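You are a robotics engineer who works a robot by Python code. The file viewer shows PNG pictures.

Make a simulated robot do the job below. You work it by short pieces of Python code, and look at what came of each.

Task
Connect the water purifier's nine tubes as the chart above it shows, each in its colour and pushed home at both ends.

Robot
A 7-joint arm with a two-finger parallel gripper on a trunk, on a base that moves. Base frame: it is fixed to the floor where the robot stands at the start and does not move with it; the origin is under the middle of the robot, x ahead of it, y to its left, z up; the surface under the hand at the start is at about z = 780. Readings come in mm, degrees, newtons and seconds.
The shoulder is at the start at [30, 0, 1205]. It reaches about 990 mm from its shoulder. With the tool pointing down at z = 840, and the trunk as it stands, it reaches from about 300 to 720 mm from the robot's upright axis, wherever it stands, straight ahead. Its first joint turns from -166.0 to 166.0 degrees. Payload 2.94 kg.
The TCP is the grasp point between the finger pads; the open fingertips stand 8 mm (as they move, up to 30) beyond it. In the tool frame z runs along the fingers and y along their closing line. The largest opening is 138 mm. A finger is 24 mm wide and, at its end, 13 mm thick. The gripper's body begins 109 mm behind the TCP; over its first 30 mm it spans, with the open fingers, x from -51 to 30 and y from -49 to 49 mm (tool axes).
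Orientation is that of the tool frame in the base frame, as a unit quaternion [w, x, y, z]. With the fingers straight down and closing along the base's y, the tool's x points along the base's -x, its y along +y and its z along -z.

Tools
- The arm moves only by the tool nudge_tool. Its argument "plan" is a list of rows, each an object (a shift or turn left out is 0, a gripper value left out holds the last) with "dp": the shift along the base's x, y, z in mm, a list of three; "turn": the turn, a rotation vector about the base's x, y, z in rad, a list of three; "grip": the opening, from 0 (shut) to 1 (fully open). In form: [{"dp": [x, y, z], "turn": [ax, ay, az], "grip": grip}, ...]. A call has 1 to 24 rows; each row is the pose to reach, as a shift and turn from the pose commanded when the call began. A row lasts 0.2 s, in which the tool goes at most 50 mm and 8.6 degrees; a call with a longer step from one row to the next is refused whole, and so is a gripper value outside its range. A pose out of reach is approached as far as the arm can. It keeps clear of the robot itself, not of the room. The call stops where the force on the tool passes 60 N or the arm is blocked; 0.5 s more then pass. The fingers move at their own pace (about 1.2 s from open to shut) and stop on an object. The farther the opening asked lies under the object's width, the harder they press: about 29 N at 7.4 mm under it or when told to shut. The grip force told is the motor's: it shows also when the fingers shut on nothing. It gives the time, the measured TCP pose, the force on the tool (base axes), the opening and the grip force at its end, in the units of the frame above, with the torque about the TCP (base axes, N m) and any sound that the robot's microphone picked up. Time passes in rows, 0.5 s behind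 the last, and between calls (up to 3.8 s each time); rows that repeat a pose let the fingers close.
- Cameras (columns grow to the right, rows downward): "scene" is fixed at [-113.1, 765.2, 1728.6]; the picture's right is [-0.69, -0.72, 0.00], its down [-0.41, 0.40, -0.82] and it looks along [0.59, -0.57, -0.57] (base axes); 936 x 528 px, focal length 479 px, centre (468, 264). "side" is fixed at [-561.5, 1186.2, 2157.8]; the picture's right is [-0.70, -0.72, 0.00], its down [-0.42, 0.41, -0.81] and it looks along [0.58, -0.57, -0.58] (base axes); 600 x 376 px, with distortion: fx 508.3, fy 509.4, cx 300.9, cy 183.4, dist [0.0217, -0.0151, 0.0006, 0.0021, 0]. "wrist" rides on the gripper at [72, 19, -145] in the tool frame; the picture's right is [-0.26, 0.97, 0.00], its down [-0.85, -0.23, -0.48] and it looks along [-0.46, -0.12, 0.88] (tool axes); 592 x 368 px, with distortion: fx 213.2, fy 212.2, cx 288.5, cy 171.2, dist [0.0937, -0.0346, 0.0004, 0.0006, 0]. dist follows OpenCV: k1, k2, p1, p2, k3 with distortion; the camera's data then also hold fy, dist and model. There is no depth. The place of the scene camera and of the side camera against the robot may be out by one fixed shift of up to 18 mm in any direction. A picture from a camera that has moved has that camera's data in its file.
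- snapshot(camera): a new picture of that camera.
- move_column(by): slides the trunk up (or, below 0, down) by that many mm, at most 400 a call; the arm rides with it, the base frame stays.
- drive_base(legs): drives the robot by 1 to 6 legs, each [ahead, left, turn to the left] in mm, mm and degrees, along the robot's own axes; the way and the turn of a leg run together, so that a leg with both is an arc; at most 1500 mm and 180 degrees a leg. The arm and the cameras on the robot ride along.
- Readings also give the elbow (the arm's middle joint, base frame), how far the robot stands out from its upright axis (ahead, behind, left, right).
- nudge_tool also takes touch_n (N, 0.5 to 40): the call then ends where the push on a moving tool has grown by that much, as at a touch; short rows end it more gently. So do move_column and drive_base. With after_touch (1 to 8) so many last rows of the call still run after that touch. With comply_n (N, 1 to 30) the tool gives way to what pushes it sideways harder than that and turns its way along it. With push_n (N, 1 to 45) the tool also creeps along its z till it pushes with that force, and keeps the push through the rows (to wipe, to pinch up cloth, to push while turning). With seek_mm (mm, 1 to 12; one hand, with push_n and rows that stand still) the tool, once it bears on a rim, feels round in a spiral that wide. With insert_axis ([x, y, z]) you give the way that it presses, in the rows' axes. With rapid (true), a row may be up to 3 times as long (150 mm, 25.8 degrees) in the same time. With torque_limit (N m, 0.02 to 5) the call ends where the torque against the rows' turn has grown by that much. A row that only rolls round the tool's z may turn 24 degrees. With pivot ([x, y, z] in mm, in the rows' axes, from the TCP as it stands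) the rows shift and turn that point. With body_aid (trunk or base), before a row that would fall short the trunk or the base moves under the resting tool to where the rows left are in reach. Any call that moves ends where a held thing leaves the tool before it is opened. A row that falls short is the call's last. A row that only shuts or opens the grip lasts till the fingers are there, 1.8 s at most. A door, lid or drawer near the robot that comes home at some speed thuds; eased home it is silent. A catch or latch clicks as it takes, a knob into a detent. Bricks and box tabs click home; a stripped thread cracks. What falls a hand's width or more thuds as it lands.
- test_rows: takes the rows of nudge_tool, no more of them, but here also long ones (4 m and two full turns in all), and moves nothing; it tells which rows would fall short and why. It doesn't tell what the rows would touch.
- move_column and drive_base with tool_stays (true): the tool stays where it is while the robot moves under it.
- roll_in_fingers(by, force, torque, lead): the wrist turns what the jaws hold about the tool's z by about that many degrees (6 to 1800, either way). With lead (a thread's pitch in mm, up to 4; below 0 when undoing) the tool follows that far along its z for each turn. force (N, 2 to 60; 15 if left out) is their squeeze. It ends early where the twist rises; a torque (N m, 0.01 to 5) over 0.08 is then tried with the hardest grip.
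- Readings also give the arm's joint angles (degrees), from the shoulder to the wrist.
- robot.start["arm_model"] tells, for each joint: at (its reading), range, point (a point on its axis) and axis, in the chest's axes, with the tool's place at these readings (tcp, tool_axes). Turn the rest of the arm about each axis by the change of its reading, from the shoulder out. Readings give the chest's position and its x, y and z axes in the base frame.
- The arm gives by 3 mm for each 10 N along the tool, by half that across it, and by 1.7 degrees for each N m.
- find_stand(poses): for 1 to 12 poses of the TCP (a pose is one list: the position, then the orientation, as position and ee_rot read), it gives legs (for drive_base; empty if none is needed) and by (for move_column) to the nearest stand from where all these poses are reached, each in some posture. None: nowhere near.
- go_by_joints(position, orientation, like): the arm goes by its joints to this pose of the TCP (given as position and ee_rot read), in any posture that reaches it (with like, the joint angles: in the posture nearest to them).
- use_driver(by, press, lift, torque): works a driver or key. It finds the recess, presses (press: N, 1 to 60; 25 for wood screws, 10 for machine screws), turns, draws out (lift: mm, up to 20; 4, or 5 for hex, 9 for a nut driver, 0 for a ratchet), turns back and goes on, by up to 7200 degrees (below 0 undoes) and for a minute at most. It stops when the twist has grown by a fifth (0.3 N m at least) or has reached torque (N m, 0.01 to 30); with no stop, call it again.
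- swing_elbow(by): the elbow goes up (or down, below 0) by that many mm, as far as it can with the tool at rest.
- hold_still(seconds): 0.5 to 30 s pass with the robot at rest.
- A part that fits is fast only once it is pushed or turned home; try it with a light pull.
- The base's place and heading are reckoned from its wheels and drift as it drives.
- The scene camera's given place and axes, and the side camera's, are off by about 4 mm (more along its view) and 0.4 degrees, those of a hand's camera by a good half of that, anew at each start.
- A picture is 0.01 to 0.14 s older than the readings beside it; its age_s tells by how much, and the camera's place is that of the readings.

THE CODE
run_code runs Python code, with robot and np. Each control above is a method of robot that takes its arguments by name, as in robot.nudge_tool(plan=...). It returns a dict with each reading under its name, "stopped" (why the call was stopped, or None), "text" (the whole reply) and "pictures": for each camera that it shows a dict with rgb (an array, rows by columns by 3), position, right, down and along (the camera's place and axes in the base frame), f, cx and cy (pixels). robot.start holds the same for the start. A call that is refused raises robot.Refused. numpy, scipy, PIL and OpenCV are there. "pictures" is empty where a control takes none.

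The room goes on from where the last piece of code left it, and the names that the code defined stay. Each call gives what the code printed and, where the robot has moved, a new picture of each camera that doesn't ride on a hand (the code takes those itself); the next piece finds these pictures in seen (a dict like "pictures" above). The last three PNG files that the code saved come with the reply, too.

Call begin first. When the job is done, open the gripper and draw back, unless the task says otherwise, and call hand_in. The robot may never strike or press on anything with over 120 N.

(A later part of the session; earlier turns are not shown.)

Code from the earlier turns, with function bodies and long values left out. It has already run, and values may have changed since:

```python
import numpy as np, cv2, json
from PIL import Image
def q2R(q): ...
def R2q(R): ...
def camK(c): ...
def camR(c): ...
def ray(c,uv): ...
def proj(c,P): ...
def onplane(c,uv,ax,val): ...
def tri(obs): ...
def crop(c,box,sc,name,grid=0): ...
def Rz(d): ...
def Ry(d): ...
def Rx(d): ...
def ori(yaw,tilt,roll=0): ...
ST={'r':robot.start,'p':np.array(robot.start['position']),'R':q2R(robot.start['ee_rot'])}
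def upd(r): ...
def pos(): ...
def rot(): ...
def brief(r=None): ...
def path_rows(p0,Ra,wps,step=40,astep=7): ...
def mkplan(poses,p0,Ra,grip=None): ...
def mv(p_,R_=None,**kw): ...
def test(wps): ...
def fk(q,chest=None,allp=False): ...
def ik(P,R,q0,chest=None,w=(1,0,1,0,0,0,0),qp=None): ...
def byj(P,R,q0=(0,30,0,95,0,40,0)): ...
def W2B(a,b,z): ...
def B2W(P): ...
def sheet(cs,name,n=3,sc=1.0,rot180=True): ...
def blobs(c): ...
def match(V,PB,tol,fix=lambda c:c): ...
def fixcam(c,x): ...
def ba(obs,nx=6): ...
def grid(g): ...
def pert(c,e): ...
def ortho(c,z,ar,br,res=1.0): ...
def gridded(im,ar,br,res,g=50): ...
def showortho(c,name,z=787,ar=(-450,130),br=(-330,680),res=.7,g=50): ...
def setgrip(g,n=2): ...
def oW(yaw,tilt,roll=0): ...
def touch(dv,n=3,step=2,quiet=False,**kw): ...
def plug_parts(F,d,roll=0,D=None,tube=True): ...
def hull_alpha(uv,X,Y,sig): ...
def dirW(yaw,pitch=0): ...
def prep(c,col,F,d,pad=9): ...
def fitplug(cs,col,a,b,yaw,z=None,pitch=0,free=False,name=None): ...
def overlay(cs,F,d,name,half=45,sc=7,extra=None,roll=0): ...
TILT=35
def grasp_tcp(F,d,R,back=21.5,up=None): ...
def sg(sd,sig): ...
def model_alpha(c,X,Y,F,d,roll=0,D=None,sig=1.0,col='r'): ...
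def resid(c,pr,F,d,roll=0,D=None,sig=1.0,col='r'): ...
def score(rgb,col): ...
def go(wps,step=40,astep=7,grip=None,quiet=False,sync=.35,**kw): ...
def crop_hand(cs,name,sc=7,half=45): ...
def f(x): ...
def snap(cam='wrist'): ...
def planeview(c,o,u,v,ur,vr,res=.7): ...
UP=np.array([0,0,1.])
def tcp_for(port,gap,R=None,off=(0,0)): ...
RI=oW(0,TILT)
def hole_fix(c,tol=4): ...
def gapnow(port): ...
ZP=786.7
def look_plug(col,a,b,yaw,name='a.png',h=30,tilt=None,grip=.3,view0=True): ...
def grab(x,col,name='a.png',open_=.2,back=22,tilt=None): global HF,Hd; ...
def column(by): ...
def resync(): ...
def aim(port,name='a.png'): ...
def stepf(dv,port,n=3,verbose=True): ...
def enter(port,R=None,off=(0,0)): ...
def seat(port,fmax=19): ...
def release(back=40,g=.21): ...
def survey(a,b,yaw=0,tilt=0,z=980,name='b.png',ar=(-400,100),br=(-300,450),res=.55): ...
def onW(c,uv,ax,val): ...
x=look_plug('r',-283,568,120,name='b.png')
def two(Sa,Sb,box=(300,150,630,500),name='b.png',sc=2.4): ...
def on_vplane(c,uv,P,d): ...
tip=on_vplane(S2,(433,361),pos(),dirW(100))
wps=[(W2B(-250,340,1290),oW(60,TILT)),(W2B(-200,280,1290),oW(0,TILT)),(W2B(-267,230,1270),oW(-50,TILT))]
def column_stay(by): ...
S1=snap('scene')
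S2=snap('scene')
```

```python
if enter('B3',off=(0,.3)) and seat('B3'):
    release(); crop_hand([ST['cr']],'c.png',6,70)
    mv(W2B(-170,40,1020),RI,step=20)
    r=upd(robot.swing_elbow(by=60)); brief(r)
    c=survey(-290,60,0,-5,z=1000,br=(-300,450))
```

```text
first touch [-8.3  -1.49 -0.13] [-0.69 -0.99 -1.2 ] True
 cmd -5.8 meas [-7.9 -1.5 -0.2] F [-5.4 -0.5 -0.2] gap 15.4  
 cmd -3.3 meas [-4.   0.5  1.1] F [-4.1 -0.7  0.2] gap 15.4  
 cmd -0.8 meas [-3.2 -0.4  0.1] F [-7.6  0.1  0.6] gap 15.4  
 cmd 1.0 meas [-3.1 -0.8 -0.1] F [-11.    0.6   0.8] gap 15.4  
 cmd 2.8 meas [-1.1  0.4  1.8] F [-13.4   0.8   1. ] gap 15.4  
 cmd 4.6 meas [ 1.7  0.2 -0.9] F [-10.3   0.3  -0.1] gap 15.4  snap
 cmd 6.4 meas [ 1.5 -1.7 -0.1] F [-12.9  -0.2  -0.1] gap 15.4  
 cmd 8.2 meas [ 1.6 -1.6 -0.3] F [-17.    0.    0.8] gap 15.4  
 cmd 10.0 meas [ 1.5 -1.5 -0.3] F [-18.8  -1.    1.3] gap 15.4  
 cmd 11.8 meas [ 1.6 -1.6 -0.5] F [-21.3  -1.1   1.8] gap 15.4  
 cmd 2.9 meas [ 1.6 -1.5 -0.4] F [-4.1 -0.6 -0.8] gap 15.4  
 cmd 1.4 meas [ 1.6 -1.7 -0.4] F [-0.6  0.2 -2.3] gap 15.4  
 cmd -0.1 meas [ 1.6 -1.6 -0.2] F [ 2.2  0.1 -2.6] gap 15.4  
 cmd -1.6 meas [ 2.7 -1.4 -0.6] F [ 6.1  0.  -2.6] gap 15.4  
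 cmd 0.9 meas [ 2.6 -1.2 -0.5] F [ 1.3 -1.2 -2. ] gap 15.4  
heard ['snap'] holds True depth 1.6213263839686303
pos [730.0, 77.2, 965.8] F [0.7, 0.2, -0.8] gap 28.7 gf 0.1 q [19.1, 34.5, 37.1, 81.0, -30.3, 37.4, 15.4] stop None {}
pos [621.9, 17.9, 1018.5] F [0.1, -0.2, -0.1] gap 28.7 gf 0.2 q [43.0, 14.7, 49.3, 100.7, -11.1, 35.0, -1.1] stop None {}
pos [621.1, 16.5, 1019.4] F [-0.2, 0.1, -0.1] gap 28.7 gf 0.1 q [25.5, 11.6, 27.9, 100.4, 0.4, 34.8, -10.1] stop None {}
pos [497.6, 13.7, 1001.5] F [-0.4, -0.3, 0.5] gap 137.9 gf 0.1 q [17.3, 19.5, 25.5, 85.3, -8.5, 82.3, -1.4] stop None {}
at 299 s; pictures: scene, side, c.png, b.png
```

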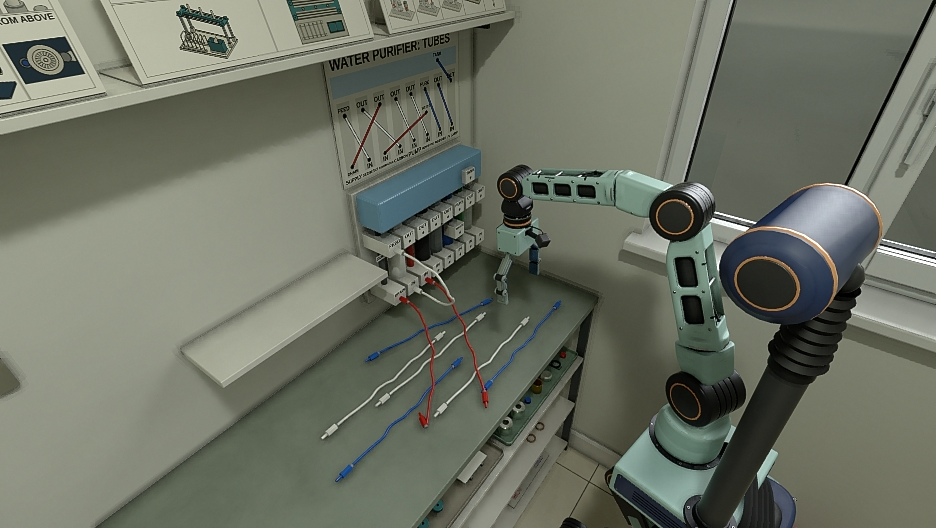

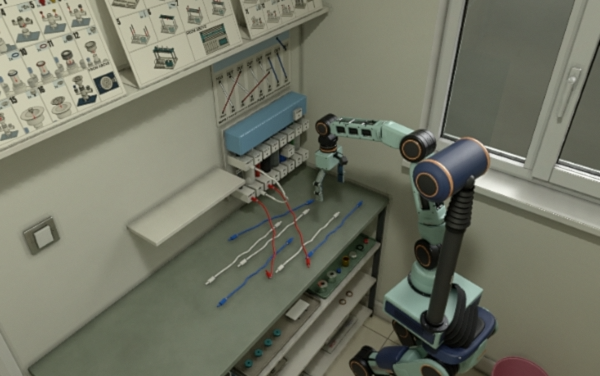

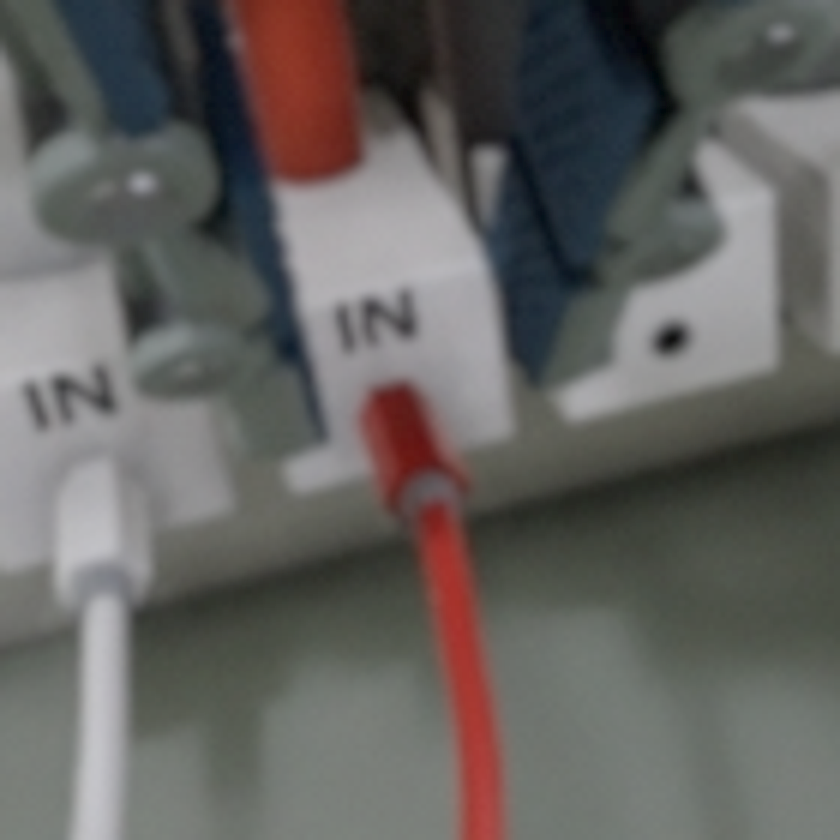

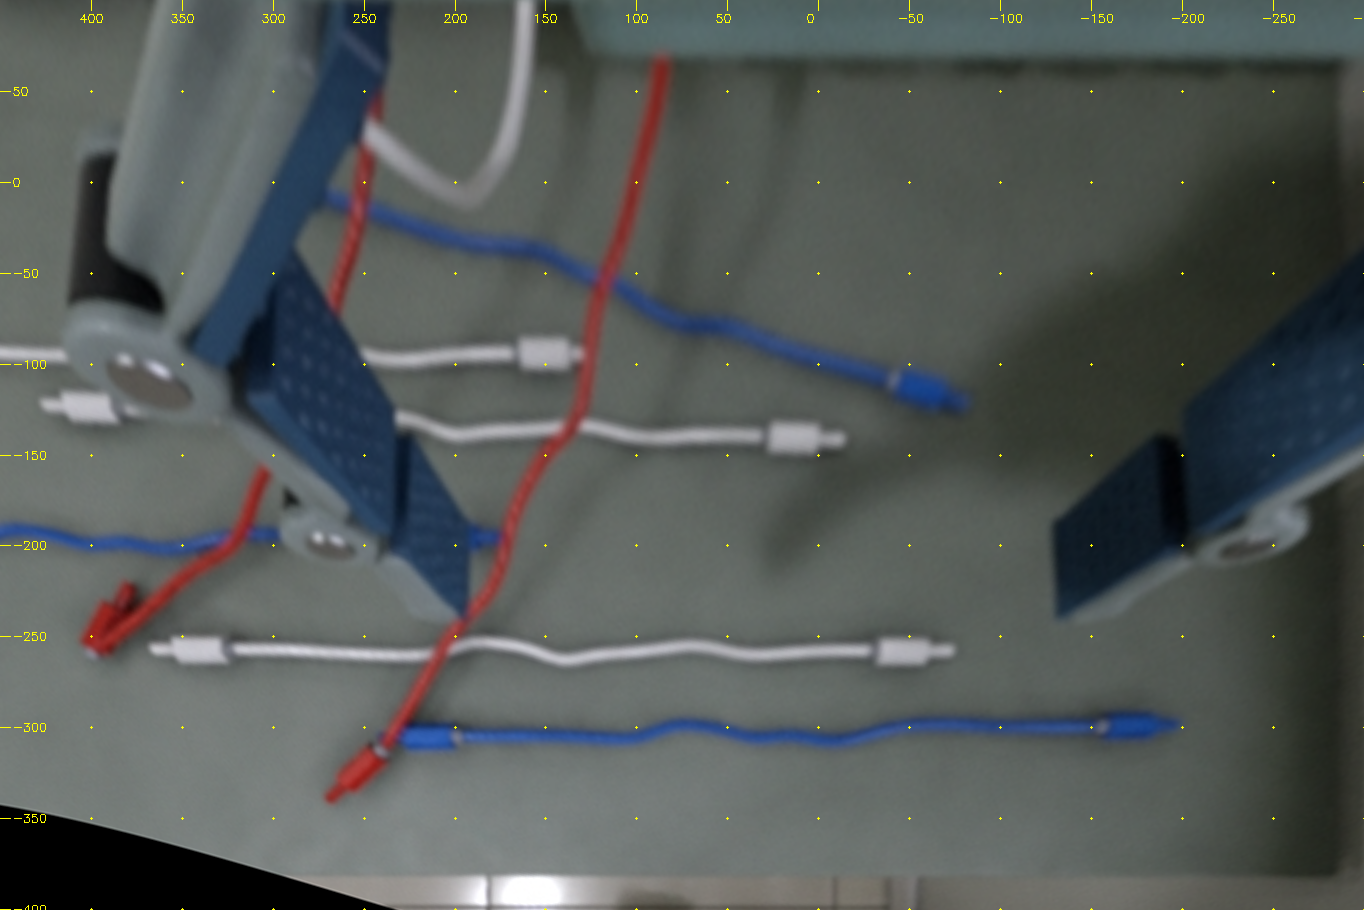

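```python
mv(W2B(-290,-120,950),oW(-60,-5),grip=.6)
x=look_plug('b',-299,-183,-90,name='b.png')
assert np.hypot(x[0]+299,x[1]+183)<6 and abs(x[2]+90)<6
grab(x,'b',back=21)
mv(ST['p']+[0,0,25],step=10,quiet=True)
go([(W2B(-300,-190,930),oW(-90,TILT)),(W2B(-300,-150,1040),oW(-90,TILT))],step=20)
S1=snap('scene');crop(S1,(400,220,620,440),4,'c.png')
```

```text
pos [531.2, -159.8, 949.9] F [0.2, 0.7, -0.4] gap 82.3 gf 0.0 q [25.4, 29.0, 9.2, 77.8, -1.4, 78.1, 33.0] stop None {}
pos [533.8, -231.8, 870.4] F [0.1, -0.3, -0.2] gap 82.3 gf 0.1 q [29.3, 37.1, 2.4, 77.6, 5.1, 70.1, 50.6] stop None {}
v0 [-299.78 -182.75  -88.99  786.7     0.  ]
pos [525.5, -197.6, 842.2] F [0.4, 0.3, -0.1] gap 41.7 gf 0.0 q [-9.2, 29.1, -18.0, 107.5, -40.1, 40.9, 102.7] stop None {}
v1 [-298.83 -184.03  -88.77  786.7     0.  ]
both [-299.31 -183.13  -89.01  786.7     0.  ]
pos [527.0, -198.1, 810.5] F [-0.6, 0.3, 0.2] gap 27.8 gf 0.1 q [-9.7, 32.6, -18.9, 108.3, -40.8, 37.1, 106.0] stop stopped in row 7: the force on the tool changed by as much as was asked; the commanded pose now lies on the row's line, as far along as the tool got {}
touch height err 0.36167347940670425
pos [526.4, -197.3, 811.4] F [0.1, -0.1, 0.3] gap 15.3 gf 28.7 q [-9.7, 32.5, -18.9, 108.3, -40.8, 37.2, 105.9] stop None {}
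HF [-9.09  0.37 36.19]
pos [527.5, -190.8, 1041.7] F [-0.2, 0.4, -1.5] gap 15.3 gf 29.4 q [-8.3, 15.5, -16.0, 91.0, -32.0, 66.8, 84.2] stop None {}
at 313 s; pictures: scene, side, b.png, a.png, c.png
```

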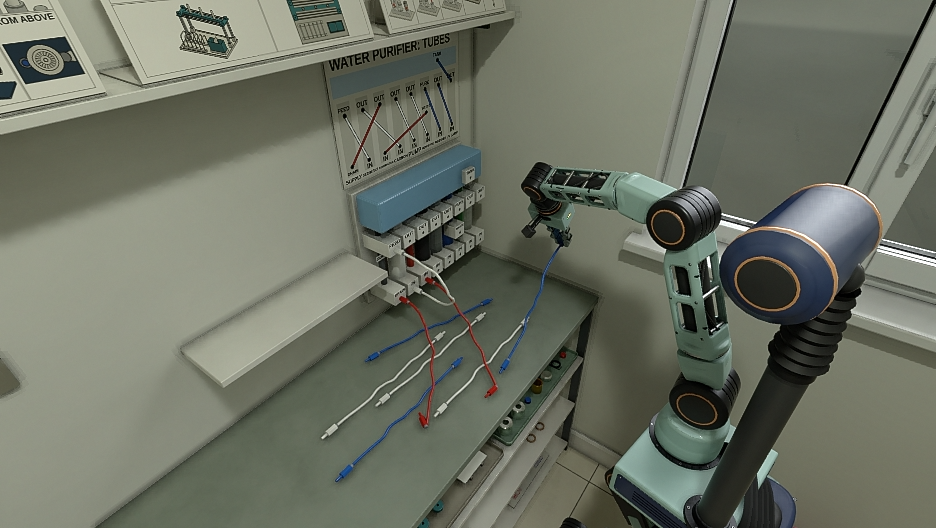

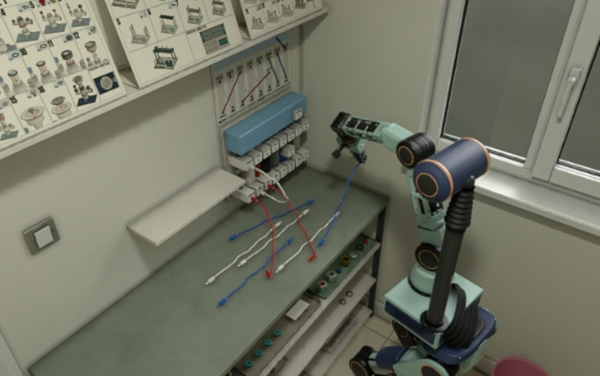

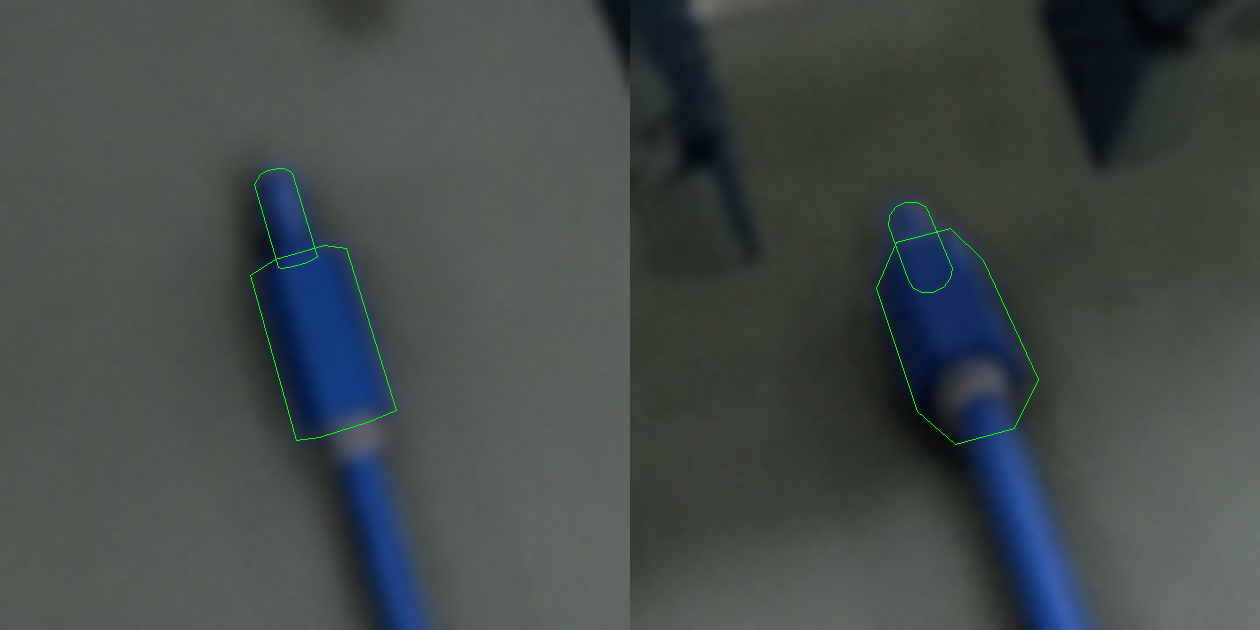

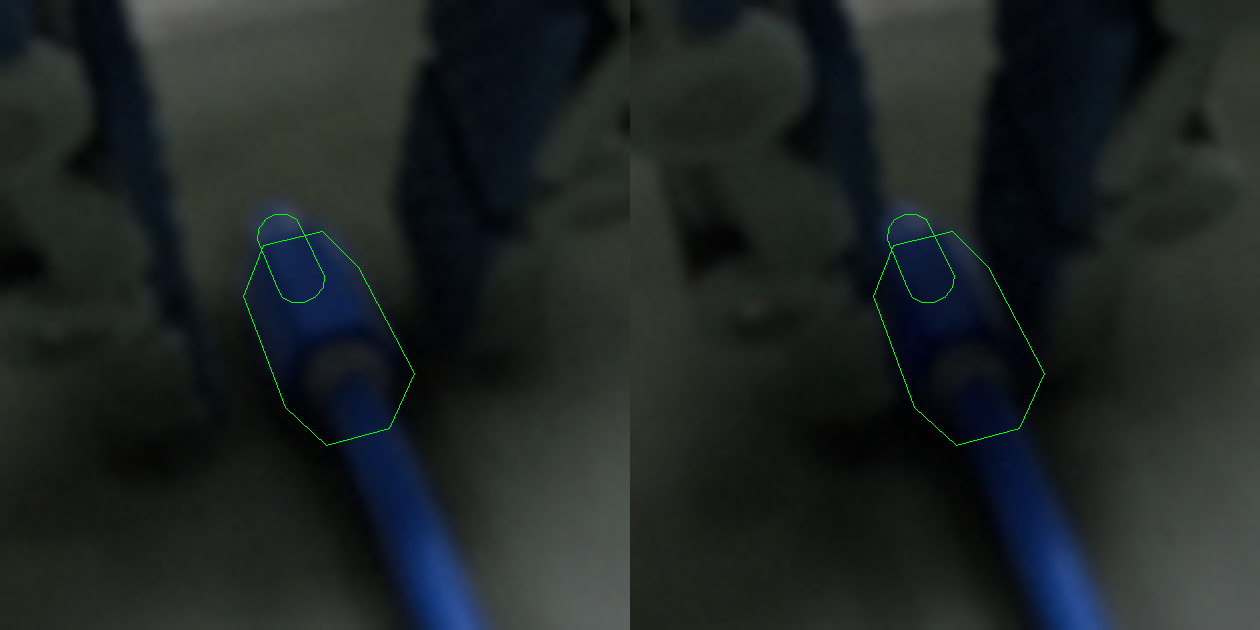

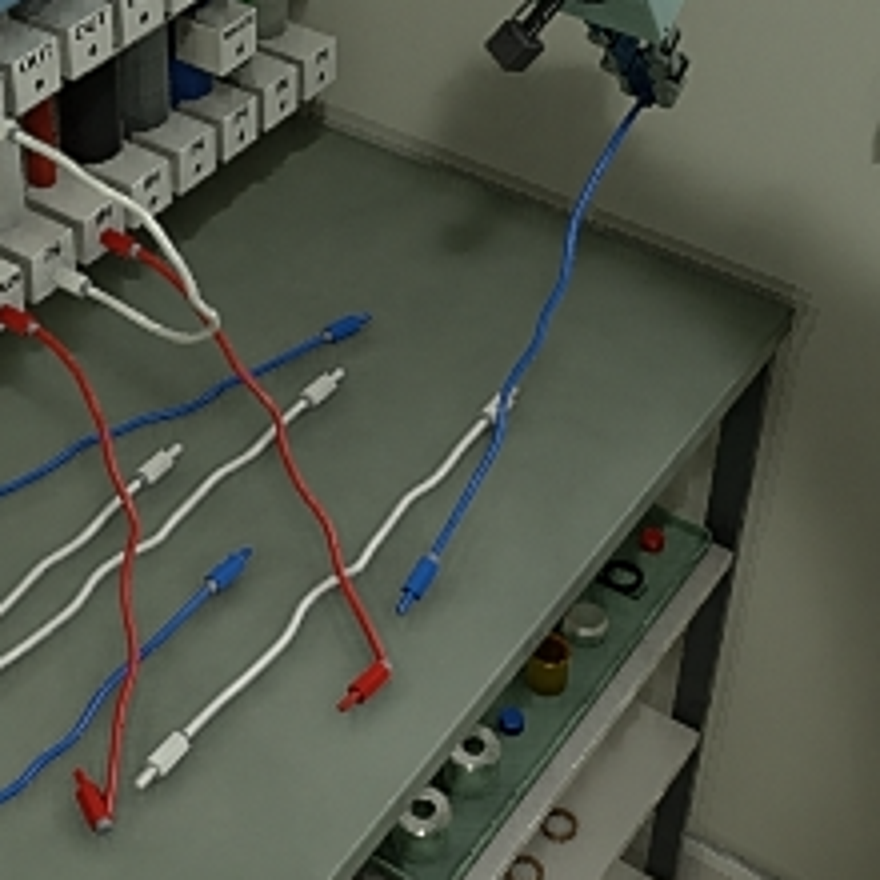

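```python
mv(W2B(-295,-90,1110),step=20)
column(170)
wps=[(W2B(-230,60,1280),oW(-30,TILT)),(W2B(-215,300,1280),oW(20,TILT)),(W2B(-310,590,1230),oW(85,TILT))]
test(wps+[(W2B(-325,640,1130),oW(90,TILT))])
go(wps,step=15,astep=4)
robot.hold_still(seconds=1.5)
S1=snap('scene');crop(S1,(200,200,560,528),3,'c.png',20)
```

```text
pos [518.4, -133.1, 1111.4] F [-0.3, -0.5, -1.0] gap 15.3 gf 28.8 q [-13.6, 12.7, -13.5, 82.9, -32.1, 80.1, 84.8] stop None {}
pos [518.8, -133.4, 1280.6] F [0.5, 1.0, -0.3] gap 15.3 gf 28.8 q [-12.4, 12.7, -12.1, 83.0, -32.4, 80.2, 85.0] stop None {}
would fall short: row 4 (row 4: joint 6 at its end (1 is at the shoulder); short by 73.0 mm and 229.0 degrees; another posture of the arm reaches the last pose; with body_aid the robot looks for a place from which the rows are in reach)
OFF 15.892078973892811 3.4559230427130756 clock: 331.6
position: [434.6, 444.3, 1248.0]
ee_rot: [0.244, -0.568, 0.765, 0.18]
force: [-0.1, -0.3, -0.9]
torque: [0.0, 0.02, 0.0]
finger_gap: 15.3
gripper_force: 28.7
joint angles: [-163.8, -38.3, -92.1, 87.7, -36.7, 55.3, -2.9]
elbow: [255.9, -30.5, 1441.9]
out of reach, approached as far as the arm can: row 24 (row 24: joint 1 at its end (1 is at the shoulder); short by 17.0 mm and 3.0 degrees)
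joints allow a turn about the tool's z of: [180.0, -170.0]
trunk travel left (down, up): [-379.0, 75.0]
robot x, y, heading: [-0.4, 0.2, -0.0]
stands out: [469.0, 283.0, 475.0, 283.0]
chest position: [-0.9, -0.2, 1158.0]
chest axes: [[1.0, 0.0, 0.0], [0.0, 1.0, -0.0001], [0.0, 0.0001, 1.0]]
Traceback (most recent call last):
  File "code48", line 6, in <module>
    go(wps,step=15,astep=4)
    ~~^^^^^^^^^^^^^^^^^^^^^
  File "code17", line 13, in go
    print('OFF',e,ea,r['text']); raise RuntimeError('off')
                                 ^^^^^^^^^^^^^^^^^^^^^^^^^
RuntimeError: off
at 332 s; pictures: scene, side
```

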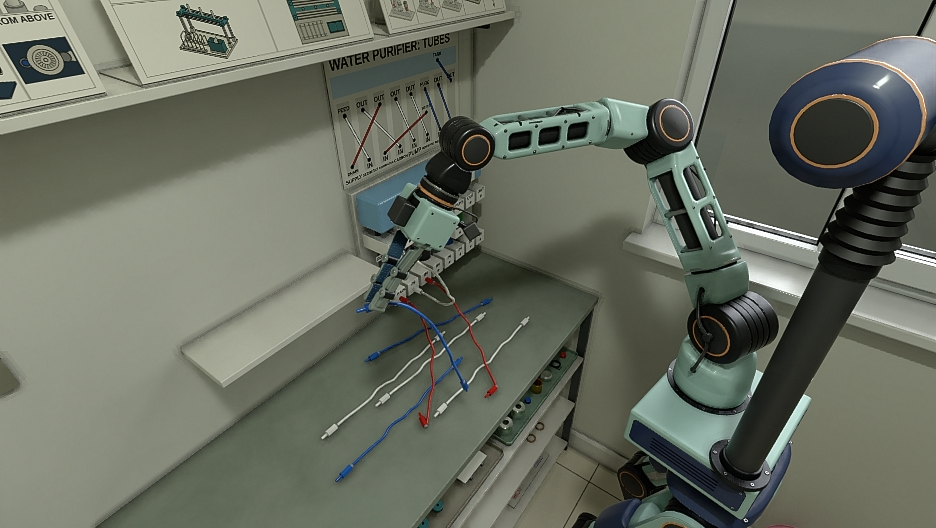

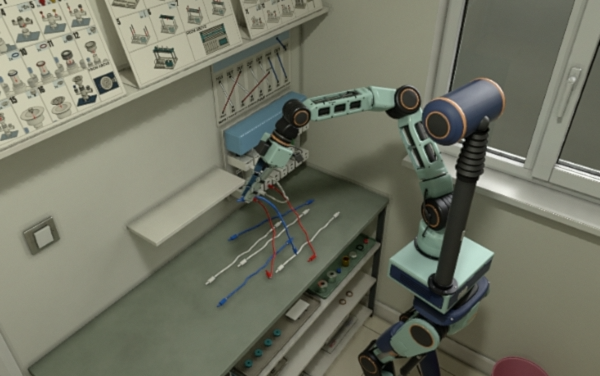

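```python
resync()
def okpath(wps):
    r=robot.test_rows(plan=mkplan([(np.array(a,float),b) for a,b in wps],ST['p'],ST['R'])); t=r['text']
    if 'every row is in reach' not in t: print(t); return False
    return True
for cand in [(-250,200,1290,20),(-230,200,1290,20),(-260,260,1280,30)]:
    P=W2B(*cand[:3]);R=oW(cand[3],TILT);q,e=ik(P,R,[-15,10,0,95,0,45,0]);print(cand,q.round(0),round(e,1),okpath([(P,R)]))
```

```text
(-250, 200, 1290, 20) [ -6.  -4.   7. 101.  13.  50. -23.] 0.0 True
(-230, 200, 1290, 20) [ -6.  -1.   7.  98.  13.  50. -22.] 0.0 True
(-260, 260, 1280, 30) [ -9.  -3.   9. 102.  17.  50. -29.] 0.0 True
at 336 s; pictures: scene, side
```

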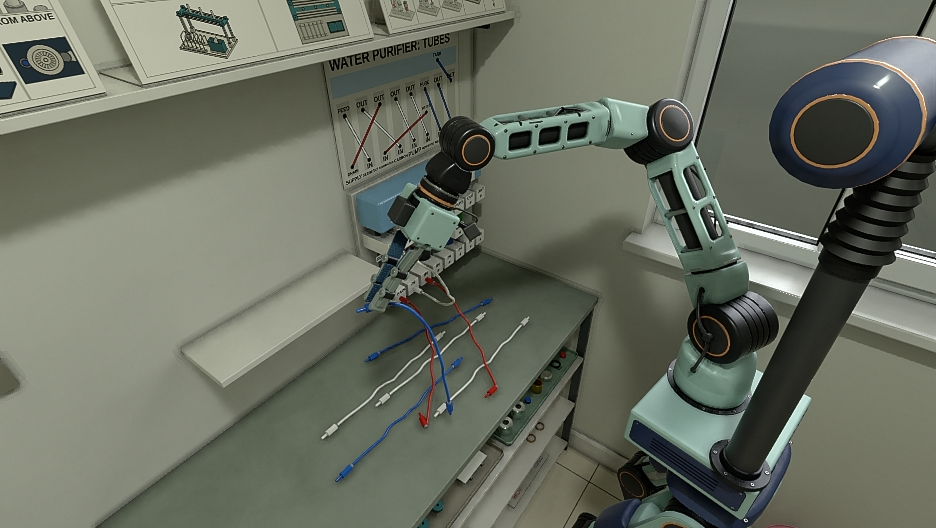

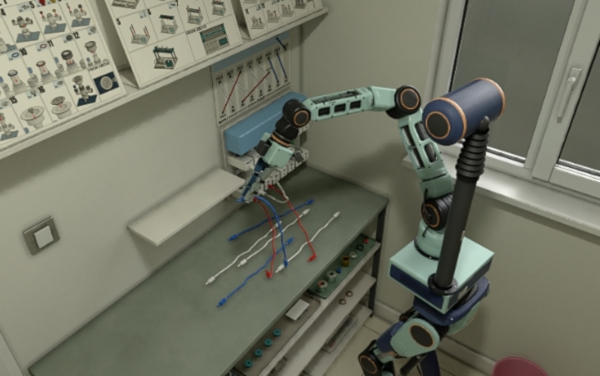

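```python
mv(W2B(-260,290,1295),oW(35,TILT),step=12,astep=3)
r=upd(robot.swing_elbow(by=150));brief(r);resync()
P=W2B(-270,420,1290);R=oW(55,TILT);q1,e=ik(P,R,[-15,10,0,95,0,45,0]);q0=np.array(ST['r']['joint angles']);print(q0,q1,e)
for s_ in np.linspace(0,1,7):
    p_,R_,pts=fk(q0+(q1-q0)*s_,allp=True);print(B2W(p_).round(0),B2W(pts[5]).round(0),B2W(pts[3]).round(0))
```

```text
pos [488.4, 249.1, 1295.6] F [0.2, -0.1, -0.1] gap 15.3 gf 28.6 q [-121.6, -28.5, -72.9, 97.6, -30.5, 56.3, 5.9] stop None {}
pos [488.3, 249.6, 1295.7] F [-0.5, 0.4, -1.1] gap 15.3 gf 28.6 q [-106.7, -10.5, -75.5, 97.6, -0.6, 51.2, -16.8] stop None {}
[-106.7  -10.5  -75.5   97.6   -0.6   51.2  -16.8] [-18.33   7.12  16.25  88.46  18.73  55.42 -37.91] 2.993795546517858e-05
[-260.  291. 1295.] [-388.  201. 1517.] [-716.   74. 1513.]
[-269.  313. 1319.] [-403.  221. 1537.] [-730.   93. 1517.]
[-274.  337. 1328.] [-410.  245. 1545.] [-735.  113. 1519.]
[-276.  362. 1324.] [-406.  267. 1543.] [-730.  132. 1519.]
[-276.  385. 1312.] [-395.  284. 1535.] [-717.  145. 1517.]
[-273.  405. 1298.] [-378.  293. 1523.] [-700.  151. 1514.]
[-270.  420. 1290.] [-359.  292. 1513.] [-680.  147. 1511.]
at 341 s; pictures: scene, side
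```

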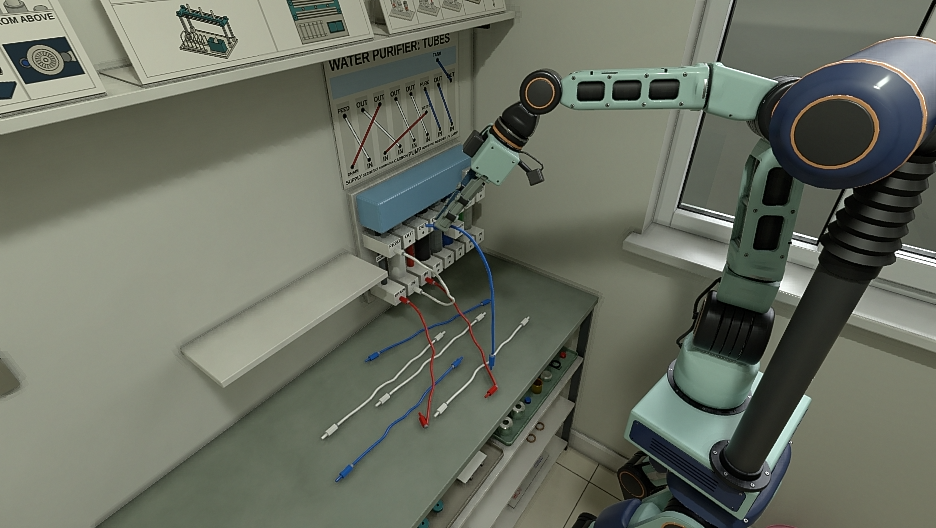

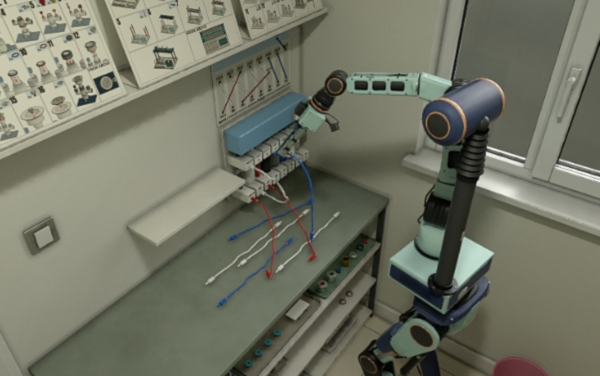

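```python
byj(P,R,[-15,10,0,95,0,45,0])
wps=[(W2B(-315,580,1220),oW(88,TILT))]
wps2=[(W2B(-322,605,1150),oW(90,TILT)),(W2B(-326,670,1085),oW(90,TILT)),(W2B(-328,745,1000),oW(90,TILT)),(W2B(-330,795,925),oW(90,TILT)),(W2B(-330,820,825),oW(90,TILT))]
assert okpath(wps+wps2)
go(wps,step=12,astep=3); robot.hold_still(seconds=3)
go(wps2,step=12)
S1=snap('scene');crop(S1,(200,250,560,528),3,'c.png',20)
Image.fromarray(snap()['rgb'][::-1,::-1]).resize((1184,736),Image.BICUBIC).save('a.png')
```

```text
like [-18.33   7.12  16.25  88.46  18.73  55.42 -37.91] 2.993795546517858e-05
Traceback (most recent call last):
  File "code51", line 2, in <module>
    byj(P,R,[-15,10,0,95,0,45,0])
    ~~~^^^^^^^^^^^^^^^^^^^^^^^^^^
  File "code7", line 5, in byj
    r=upd(robot.go_by_joints(position=[float(x) for x in P],orientation=R2q(R),like=[float(x) for x in q]))
          ~~~~~~~~~~~~~~~~~~^^^^^^^^^^^^^^^^^^^^^^^^^^^^^^^^^^^^^^^^^^^^^^^^^^^^^^^^^^^^^^^^^^^^^^^^^^^^^^
Refused: it found no way there; nothing moved
at 344 s; pictures: scene, side
```

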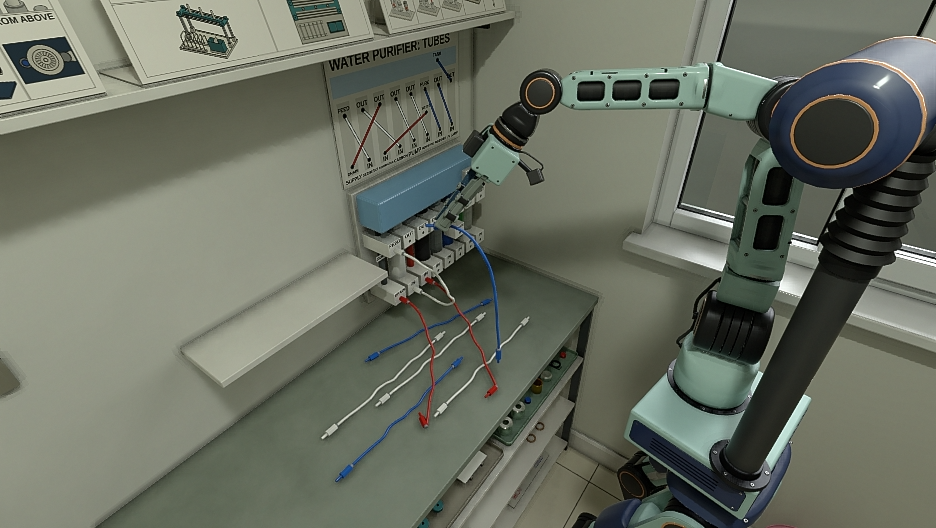

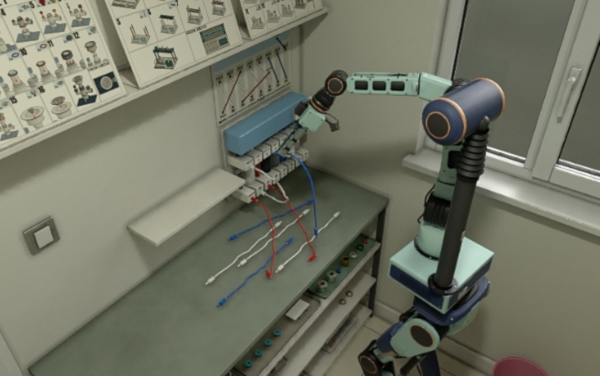

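```python
for cand in [(-260,290,1295,35),(-230,330,1290,40),(-200,330,1280,30),(-250,480,1280,60),(-280,560,1260,75)]:
    P=W2B(*cand[:3]);R=oW(cand[3],TILT)
    try:
        byj(P,R,[-15,10,0,95,0,45,0]); print('went',cand); break
    except robot.Refused as e: print(cand,e)
```

```text
like [-10.41  -1.84  10.73  97.55  17.4   52.91 -30.58] 1.920172242870471e-05
(-260, 290, 1295, 35) it found no way there; nothing moved
like [-13.23   5.3   12.12  90.47  16.34  53.2  -31.37] 2.1955639570020973e-05
pos [509.0, 291.5, 1290.8] F [0.5, -0.5, -0.5] gap 15.3 gf 29.1 q [-12.1, 5.0, 13.4, 91.0, 16.2, 52.9, -31.3] stop None {}
went (-230, 330, 1290, 40)
at 348 s; pictures: scene, side
```

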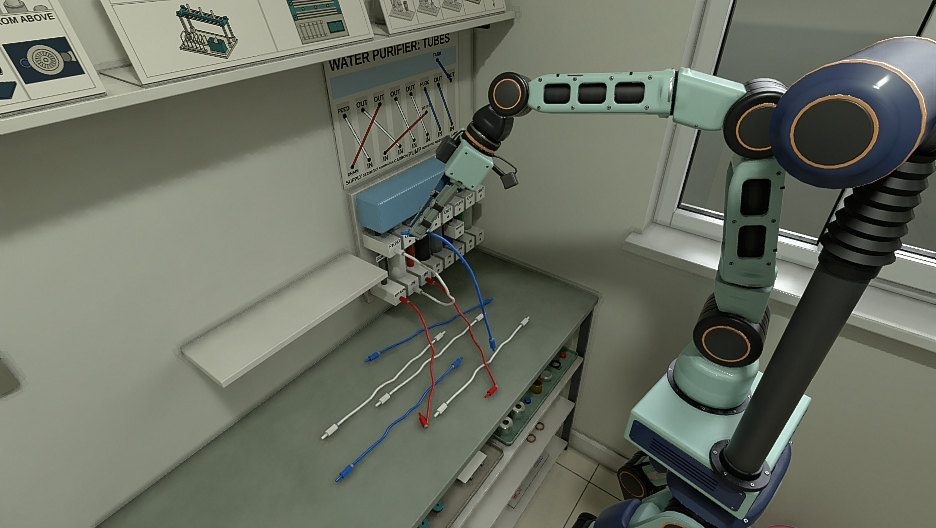

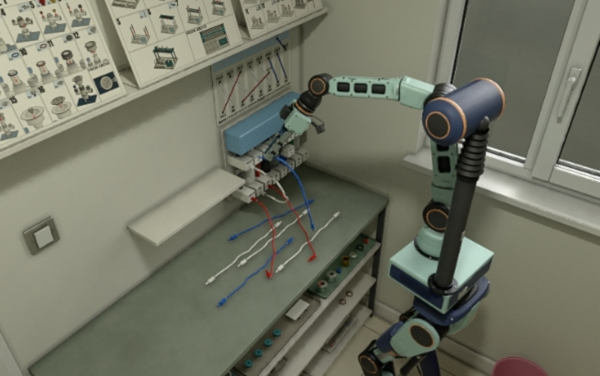

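```python
def simq(wps,dz=0):
    q=np.array(ST['r']['joint angles']);ch=np.array(ST['r']['chest position'])+[0,0,dz];mn=99
    for P,R in path_rows(ST['p']+[0,0,dz],ST['R'],wps,60,15):
        q,e=ik(P,R,q,ch,w=(0,0,1,0,0,0,0)); mn=min(mn,q[1])
        if e>1: print('  reach',B2W(P).round(0),q.round(0),round(e,1))
    print('sim min j2 %.0f end'%mn,q.round(0)); return mn
wps=[(W2B(-215,420,1280),oW(62,TILT)),(W2B(-315,580,1220),oW(88,TILT))]
wps2=[(W2B(-322,605,1150),oW(90,TILT)),(W2B(-326,670,1085),oW(90,TILT)),(W2B(-328,745,1000),oW(90,TILT)),(W2B(-330,795,925),oW(90,TILT)),(W2B(-330,820,825),oW(90,TILT))]
simq(wps+wps2)
assert okpath(wps+wps2)
go(wps,step=12,astep=3); robot.hold_still(seconds=5)
go(wps2,step=12)
S1=snap('scene');crop(S1,(200,250,560,528),3,'c.png',20)
Image.fromarray(snap()['rgb'][::-1,::-1]).resize((1184,736),Image.BICUBIC).save('a.png')
```

```text
sim min j2 11 end [-62.  80.  -0.  38.  35.  38. -62.]
pos [381.7, 523.4, 1220.2] F [-0.1, -0.9, -0.5] gap 15.3 gf 28.7 q [-25.5, 25.4, 27.8, 77.2, 17.0, 57.4, -55.9] stop None {}
pos [325.0, 757.2, 824.4] F [-0.1, 0.4, 0.2] gap 15.3 gf 29.1 q [-55.2, 81.4, 20.1, 38.5, 8.4, 35.5, -52.1] stop None {}
at 372 s; pictures: scene, side, c.png, a.png
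```

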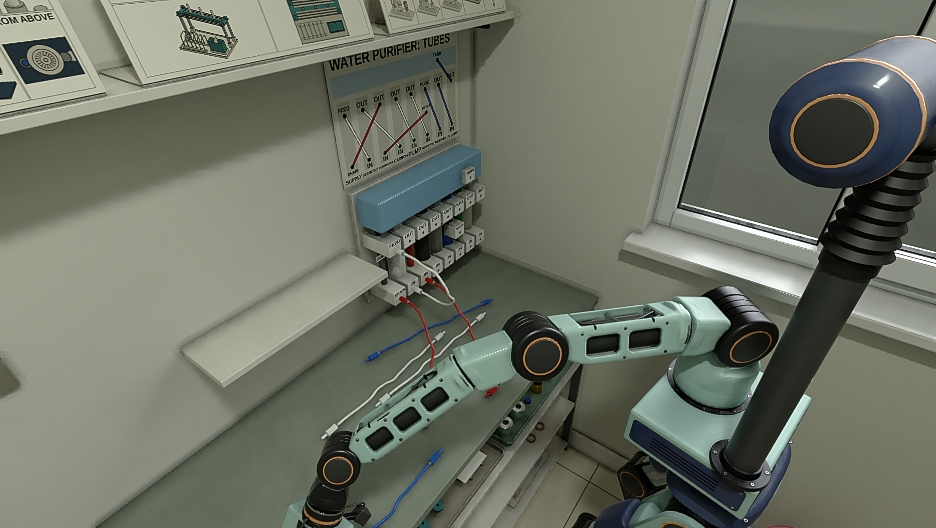

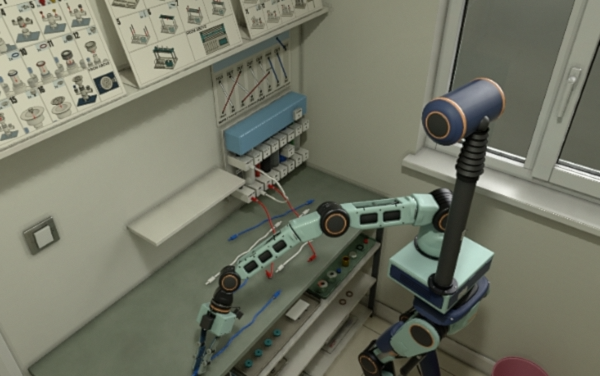

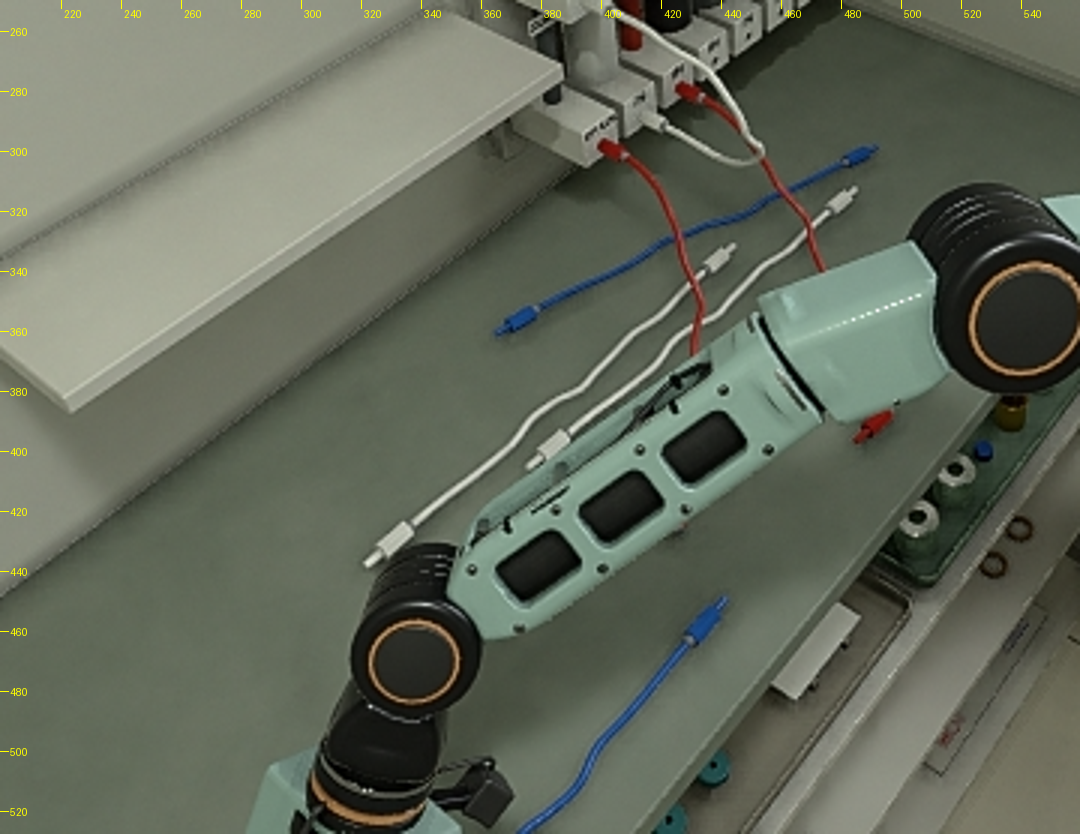

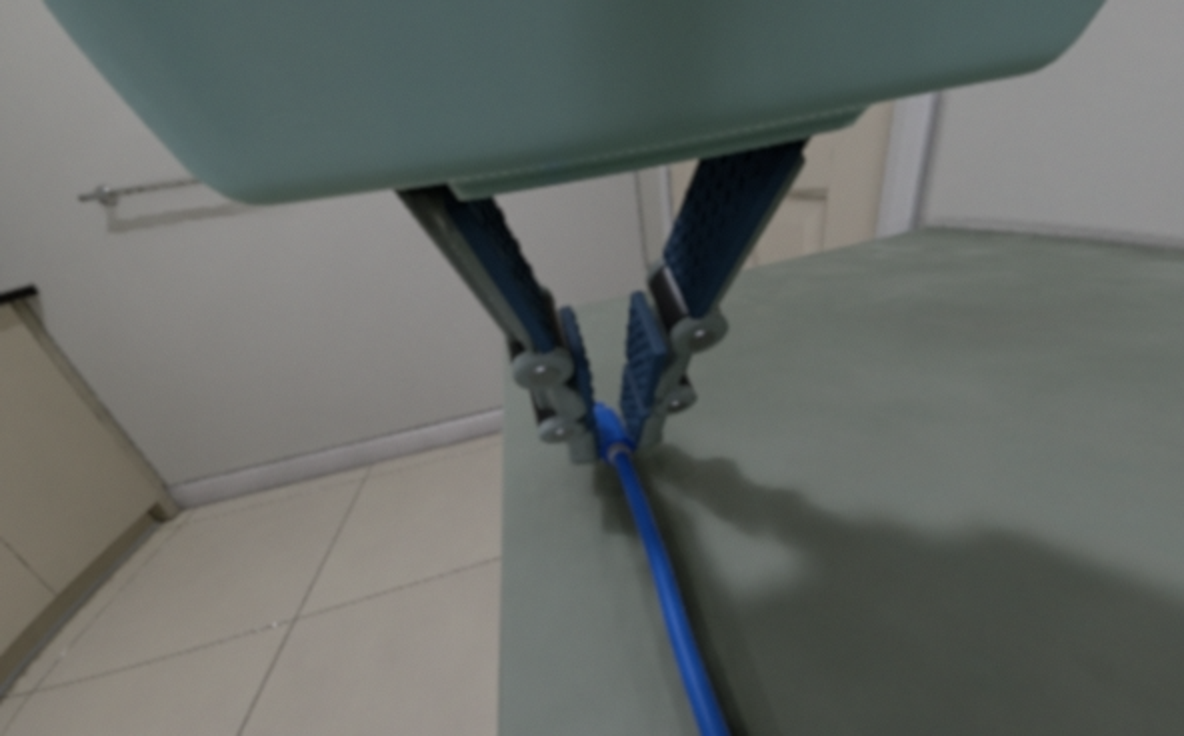

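```python
mv(ST['p']+[0,0,-6],quiet=True);touch([0,0,-12],2,1.5)
setgrip(.25,2); mv(ST['p']+[0,0,70],step=15)
wps=[(W2B(-290,500,1050),oW(60,15))]
assert okpath(wps); go(wps)
column_stay(-170)
wps=[(W2B(-260,150,1020),oW(-20,0)),(W2B(-200,-90,960),oW(-90,0)),(W2B(-130,-70,880),oW(-103,0))]
simq(wps);assert okpath(wps); go(wps,grip=.3)
c=snap();x=fitplug([c],'b',-119,-68,-105,z=ZP,name='a.png');print(x)
showortho(c,'b.png',z=ZP,ar=(-400,100),br=(-300,200),res=.5)
```

```text
pos [324.7, 757.6, 811.4] F [-0.5, -0.3, 0.6] gap 15.3 gf 28.6 q [-55.5, 83.3, 20.2, 36.6, 8.3, 35.5, -52.4] stop stopped in row 7: the force on the tool changed by as much as was asked; the commanded pose now lies on the row's line, as far along as the tool got {}
pos [325.3, 757.6, 882.7] F [0.1, -0.3, 0.4] gap 34.8 gf 0.0 q [-54.9, 74.6, 19.6, 42.7, 7.9, 37.7, -49.5] stop None {}
pos [420.4, 449.4, 1048.1] F [-0.2, 0.6, -0.3] gap 34.8 gf 0.0 q [-44.9, 29.8, 1.8, 89.8, 7.0, 46.8, -28.1] stop None {}
pos [420.6, 448.7, 1048.8] F [-0.4, -0.1, -0.4] gap 34.8 gf 0.2 q [-45.7, 24.2, 0.8, 70.1, 5.9, 72.0, -25.0] stop None {}
sim min j2 16 end [ 7. 52. -0. 49. -0. 79. 86.]
pos [676.8, -81.9, 877.3] F [0.3, -0.1, -0.6] gap 41.5 gf 0.0 q [-6.6, 55.0, -33.6, 49.8, 26.9, 81.4, 74.1] stop None {}
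[-118.7   -69.63 -107.35  786.7     0.  ]
at 388 s; pictures: scene, side, a.png, b.png
```

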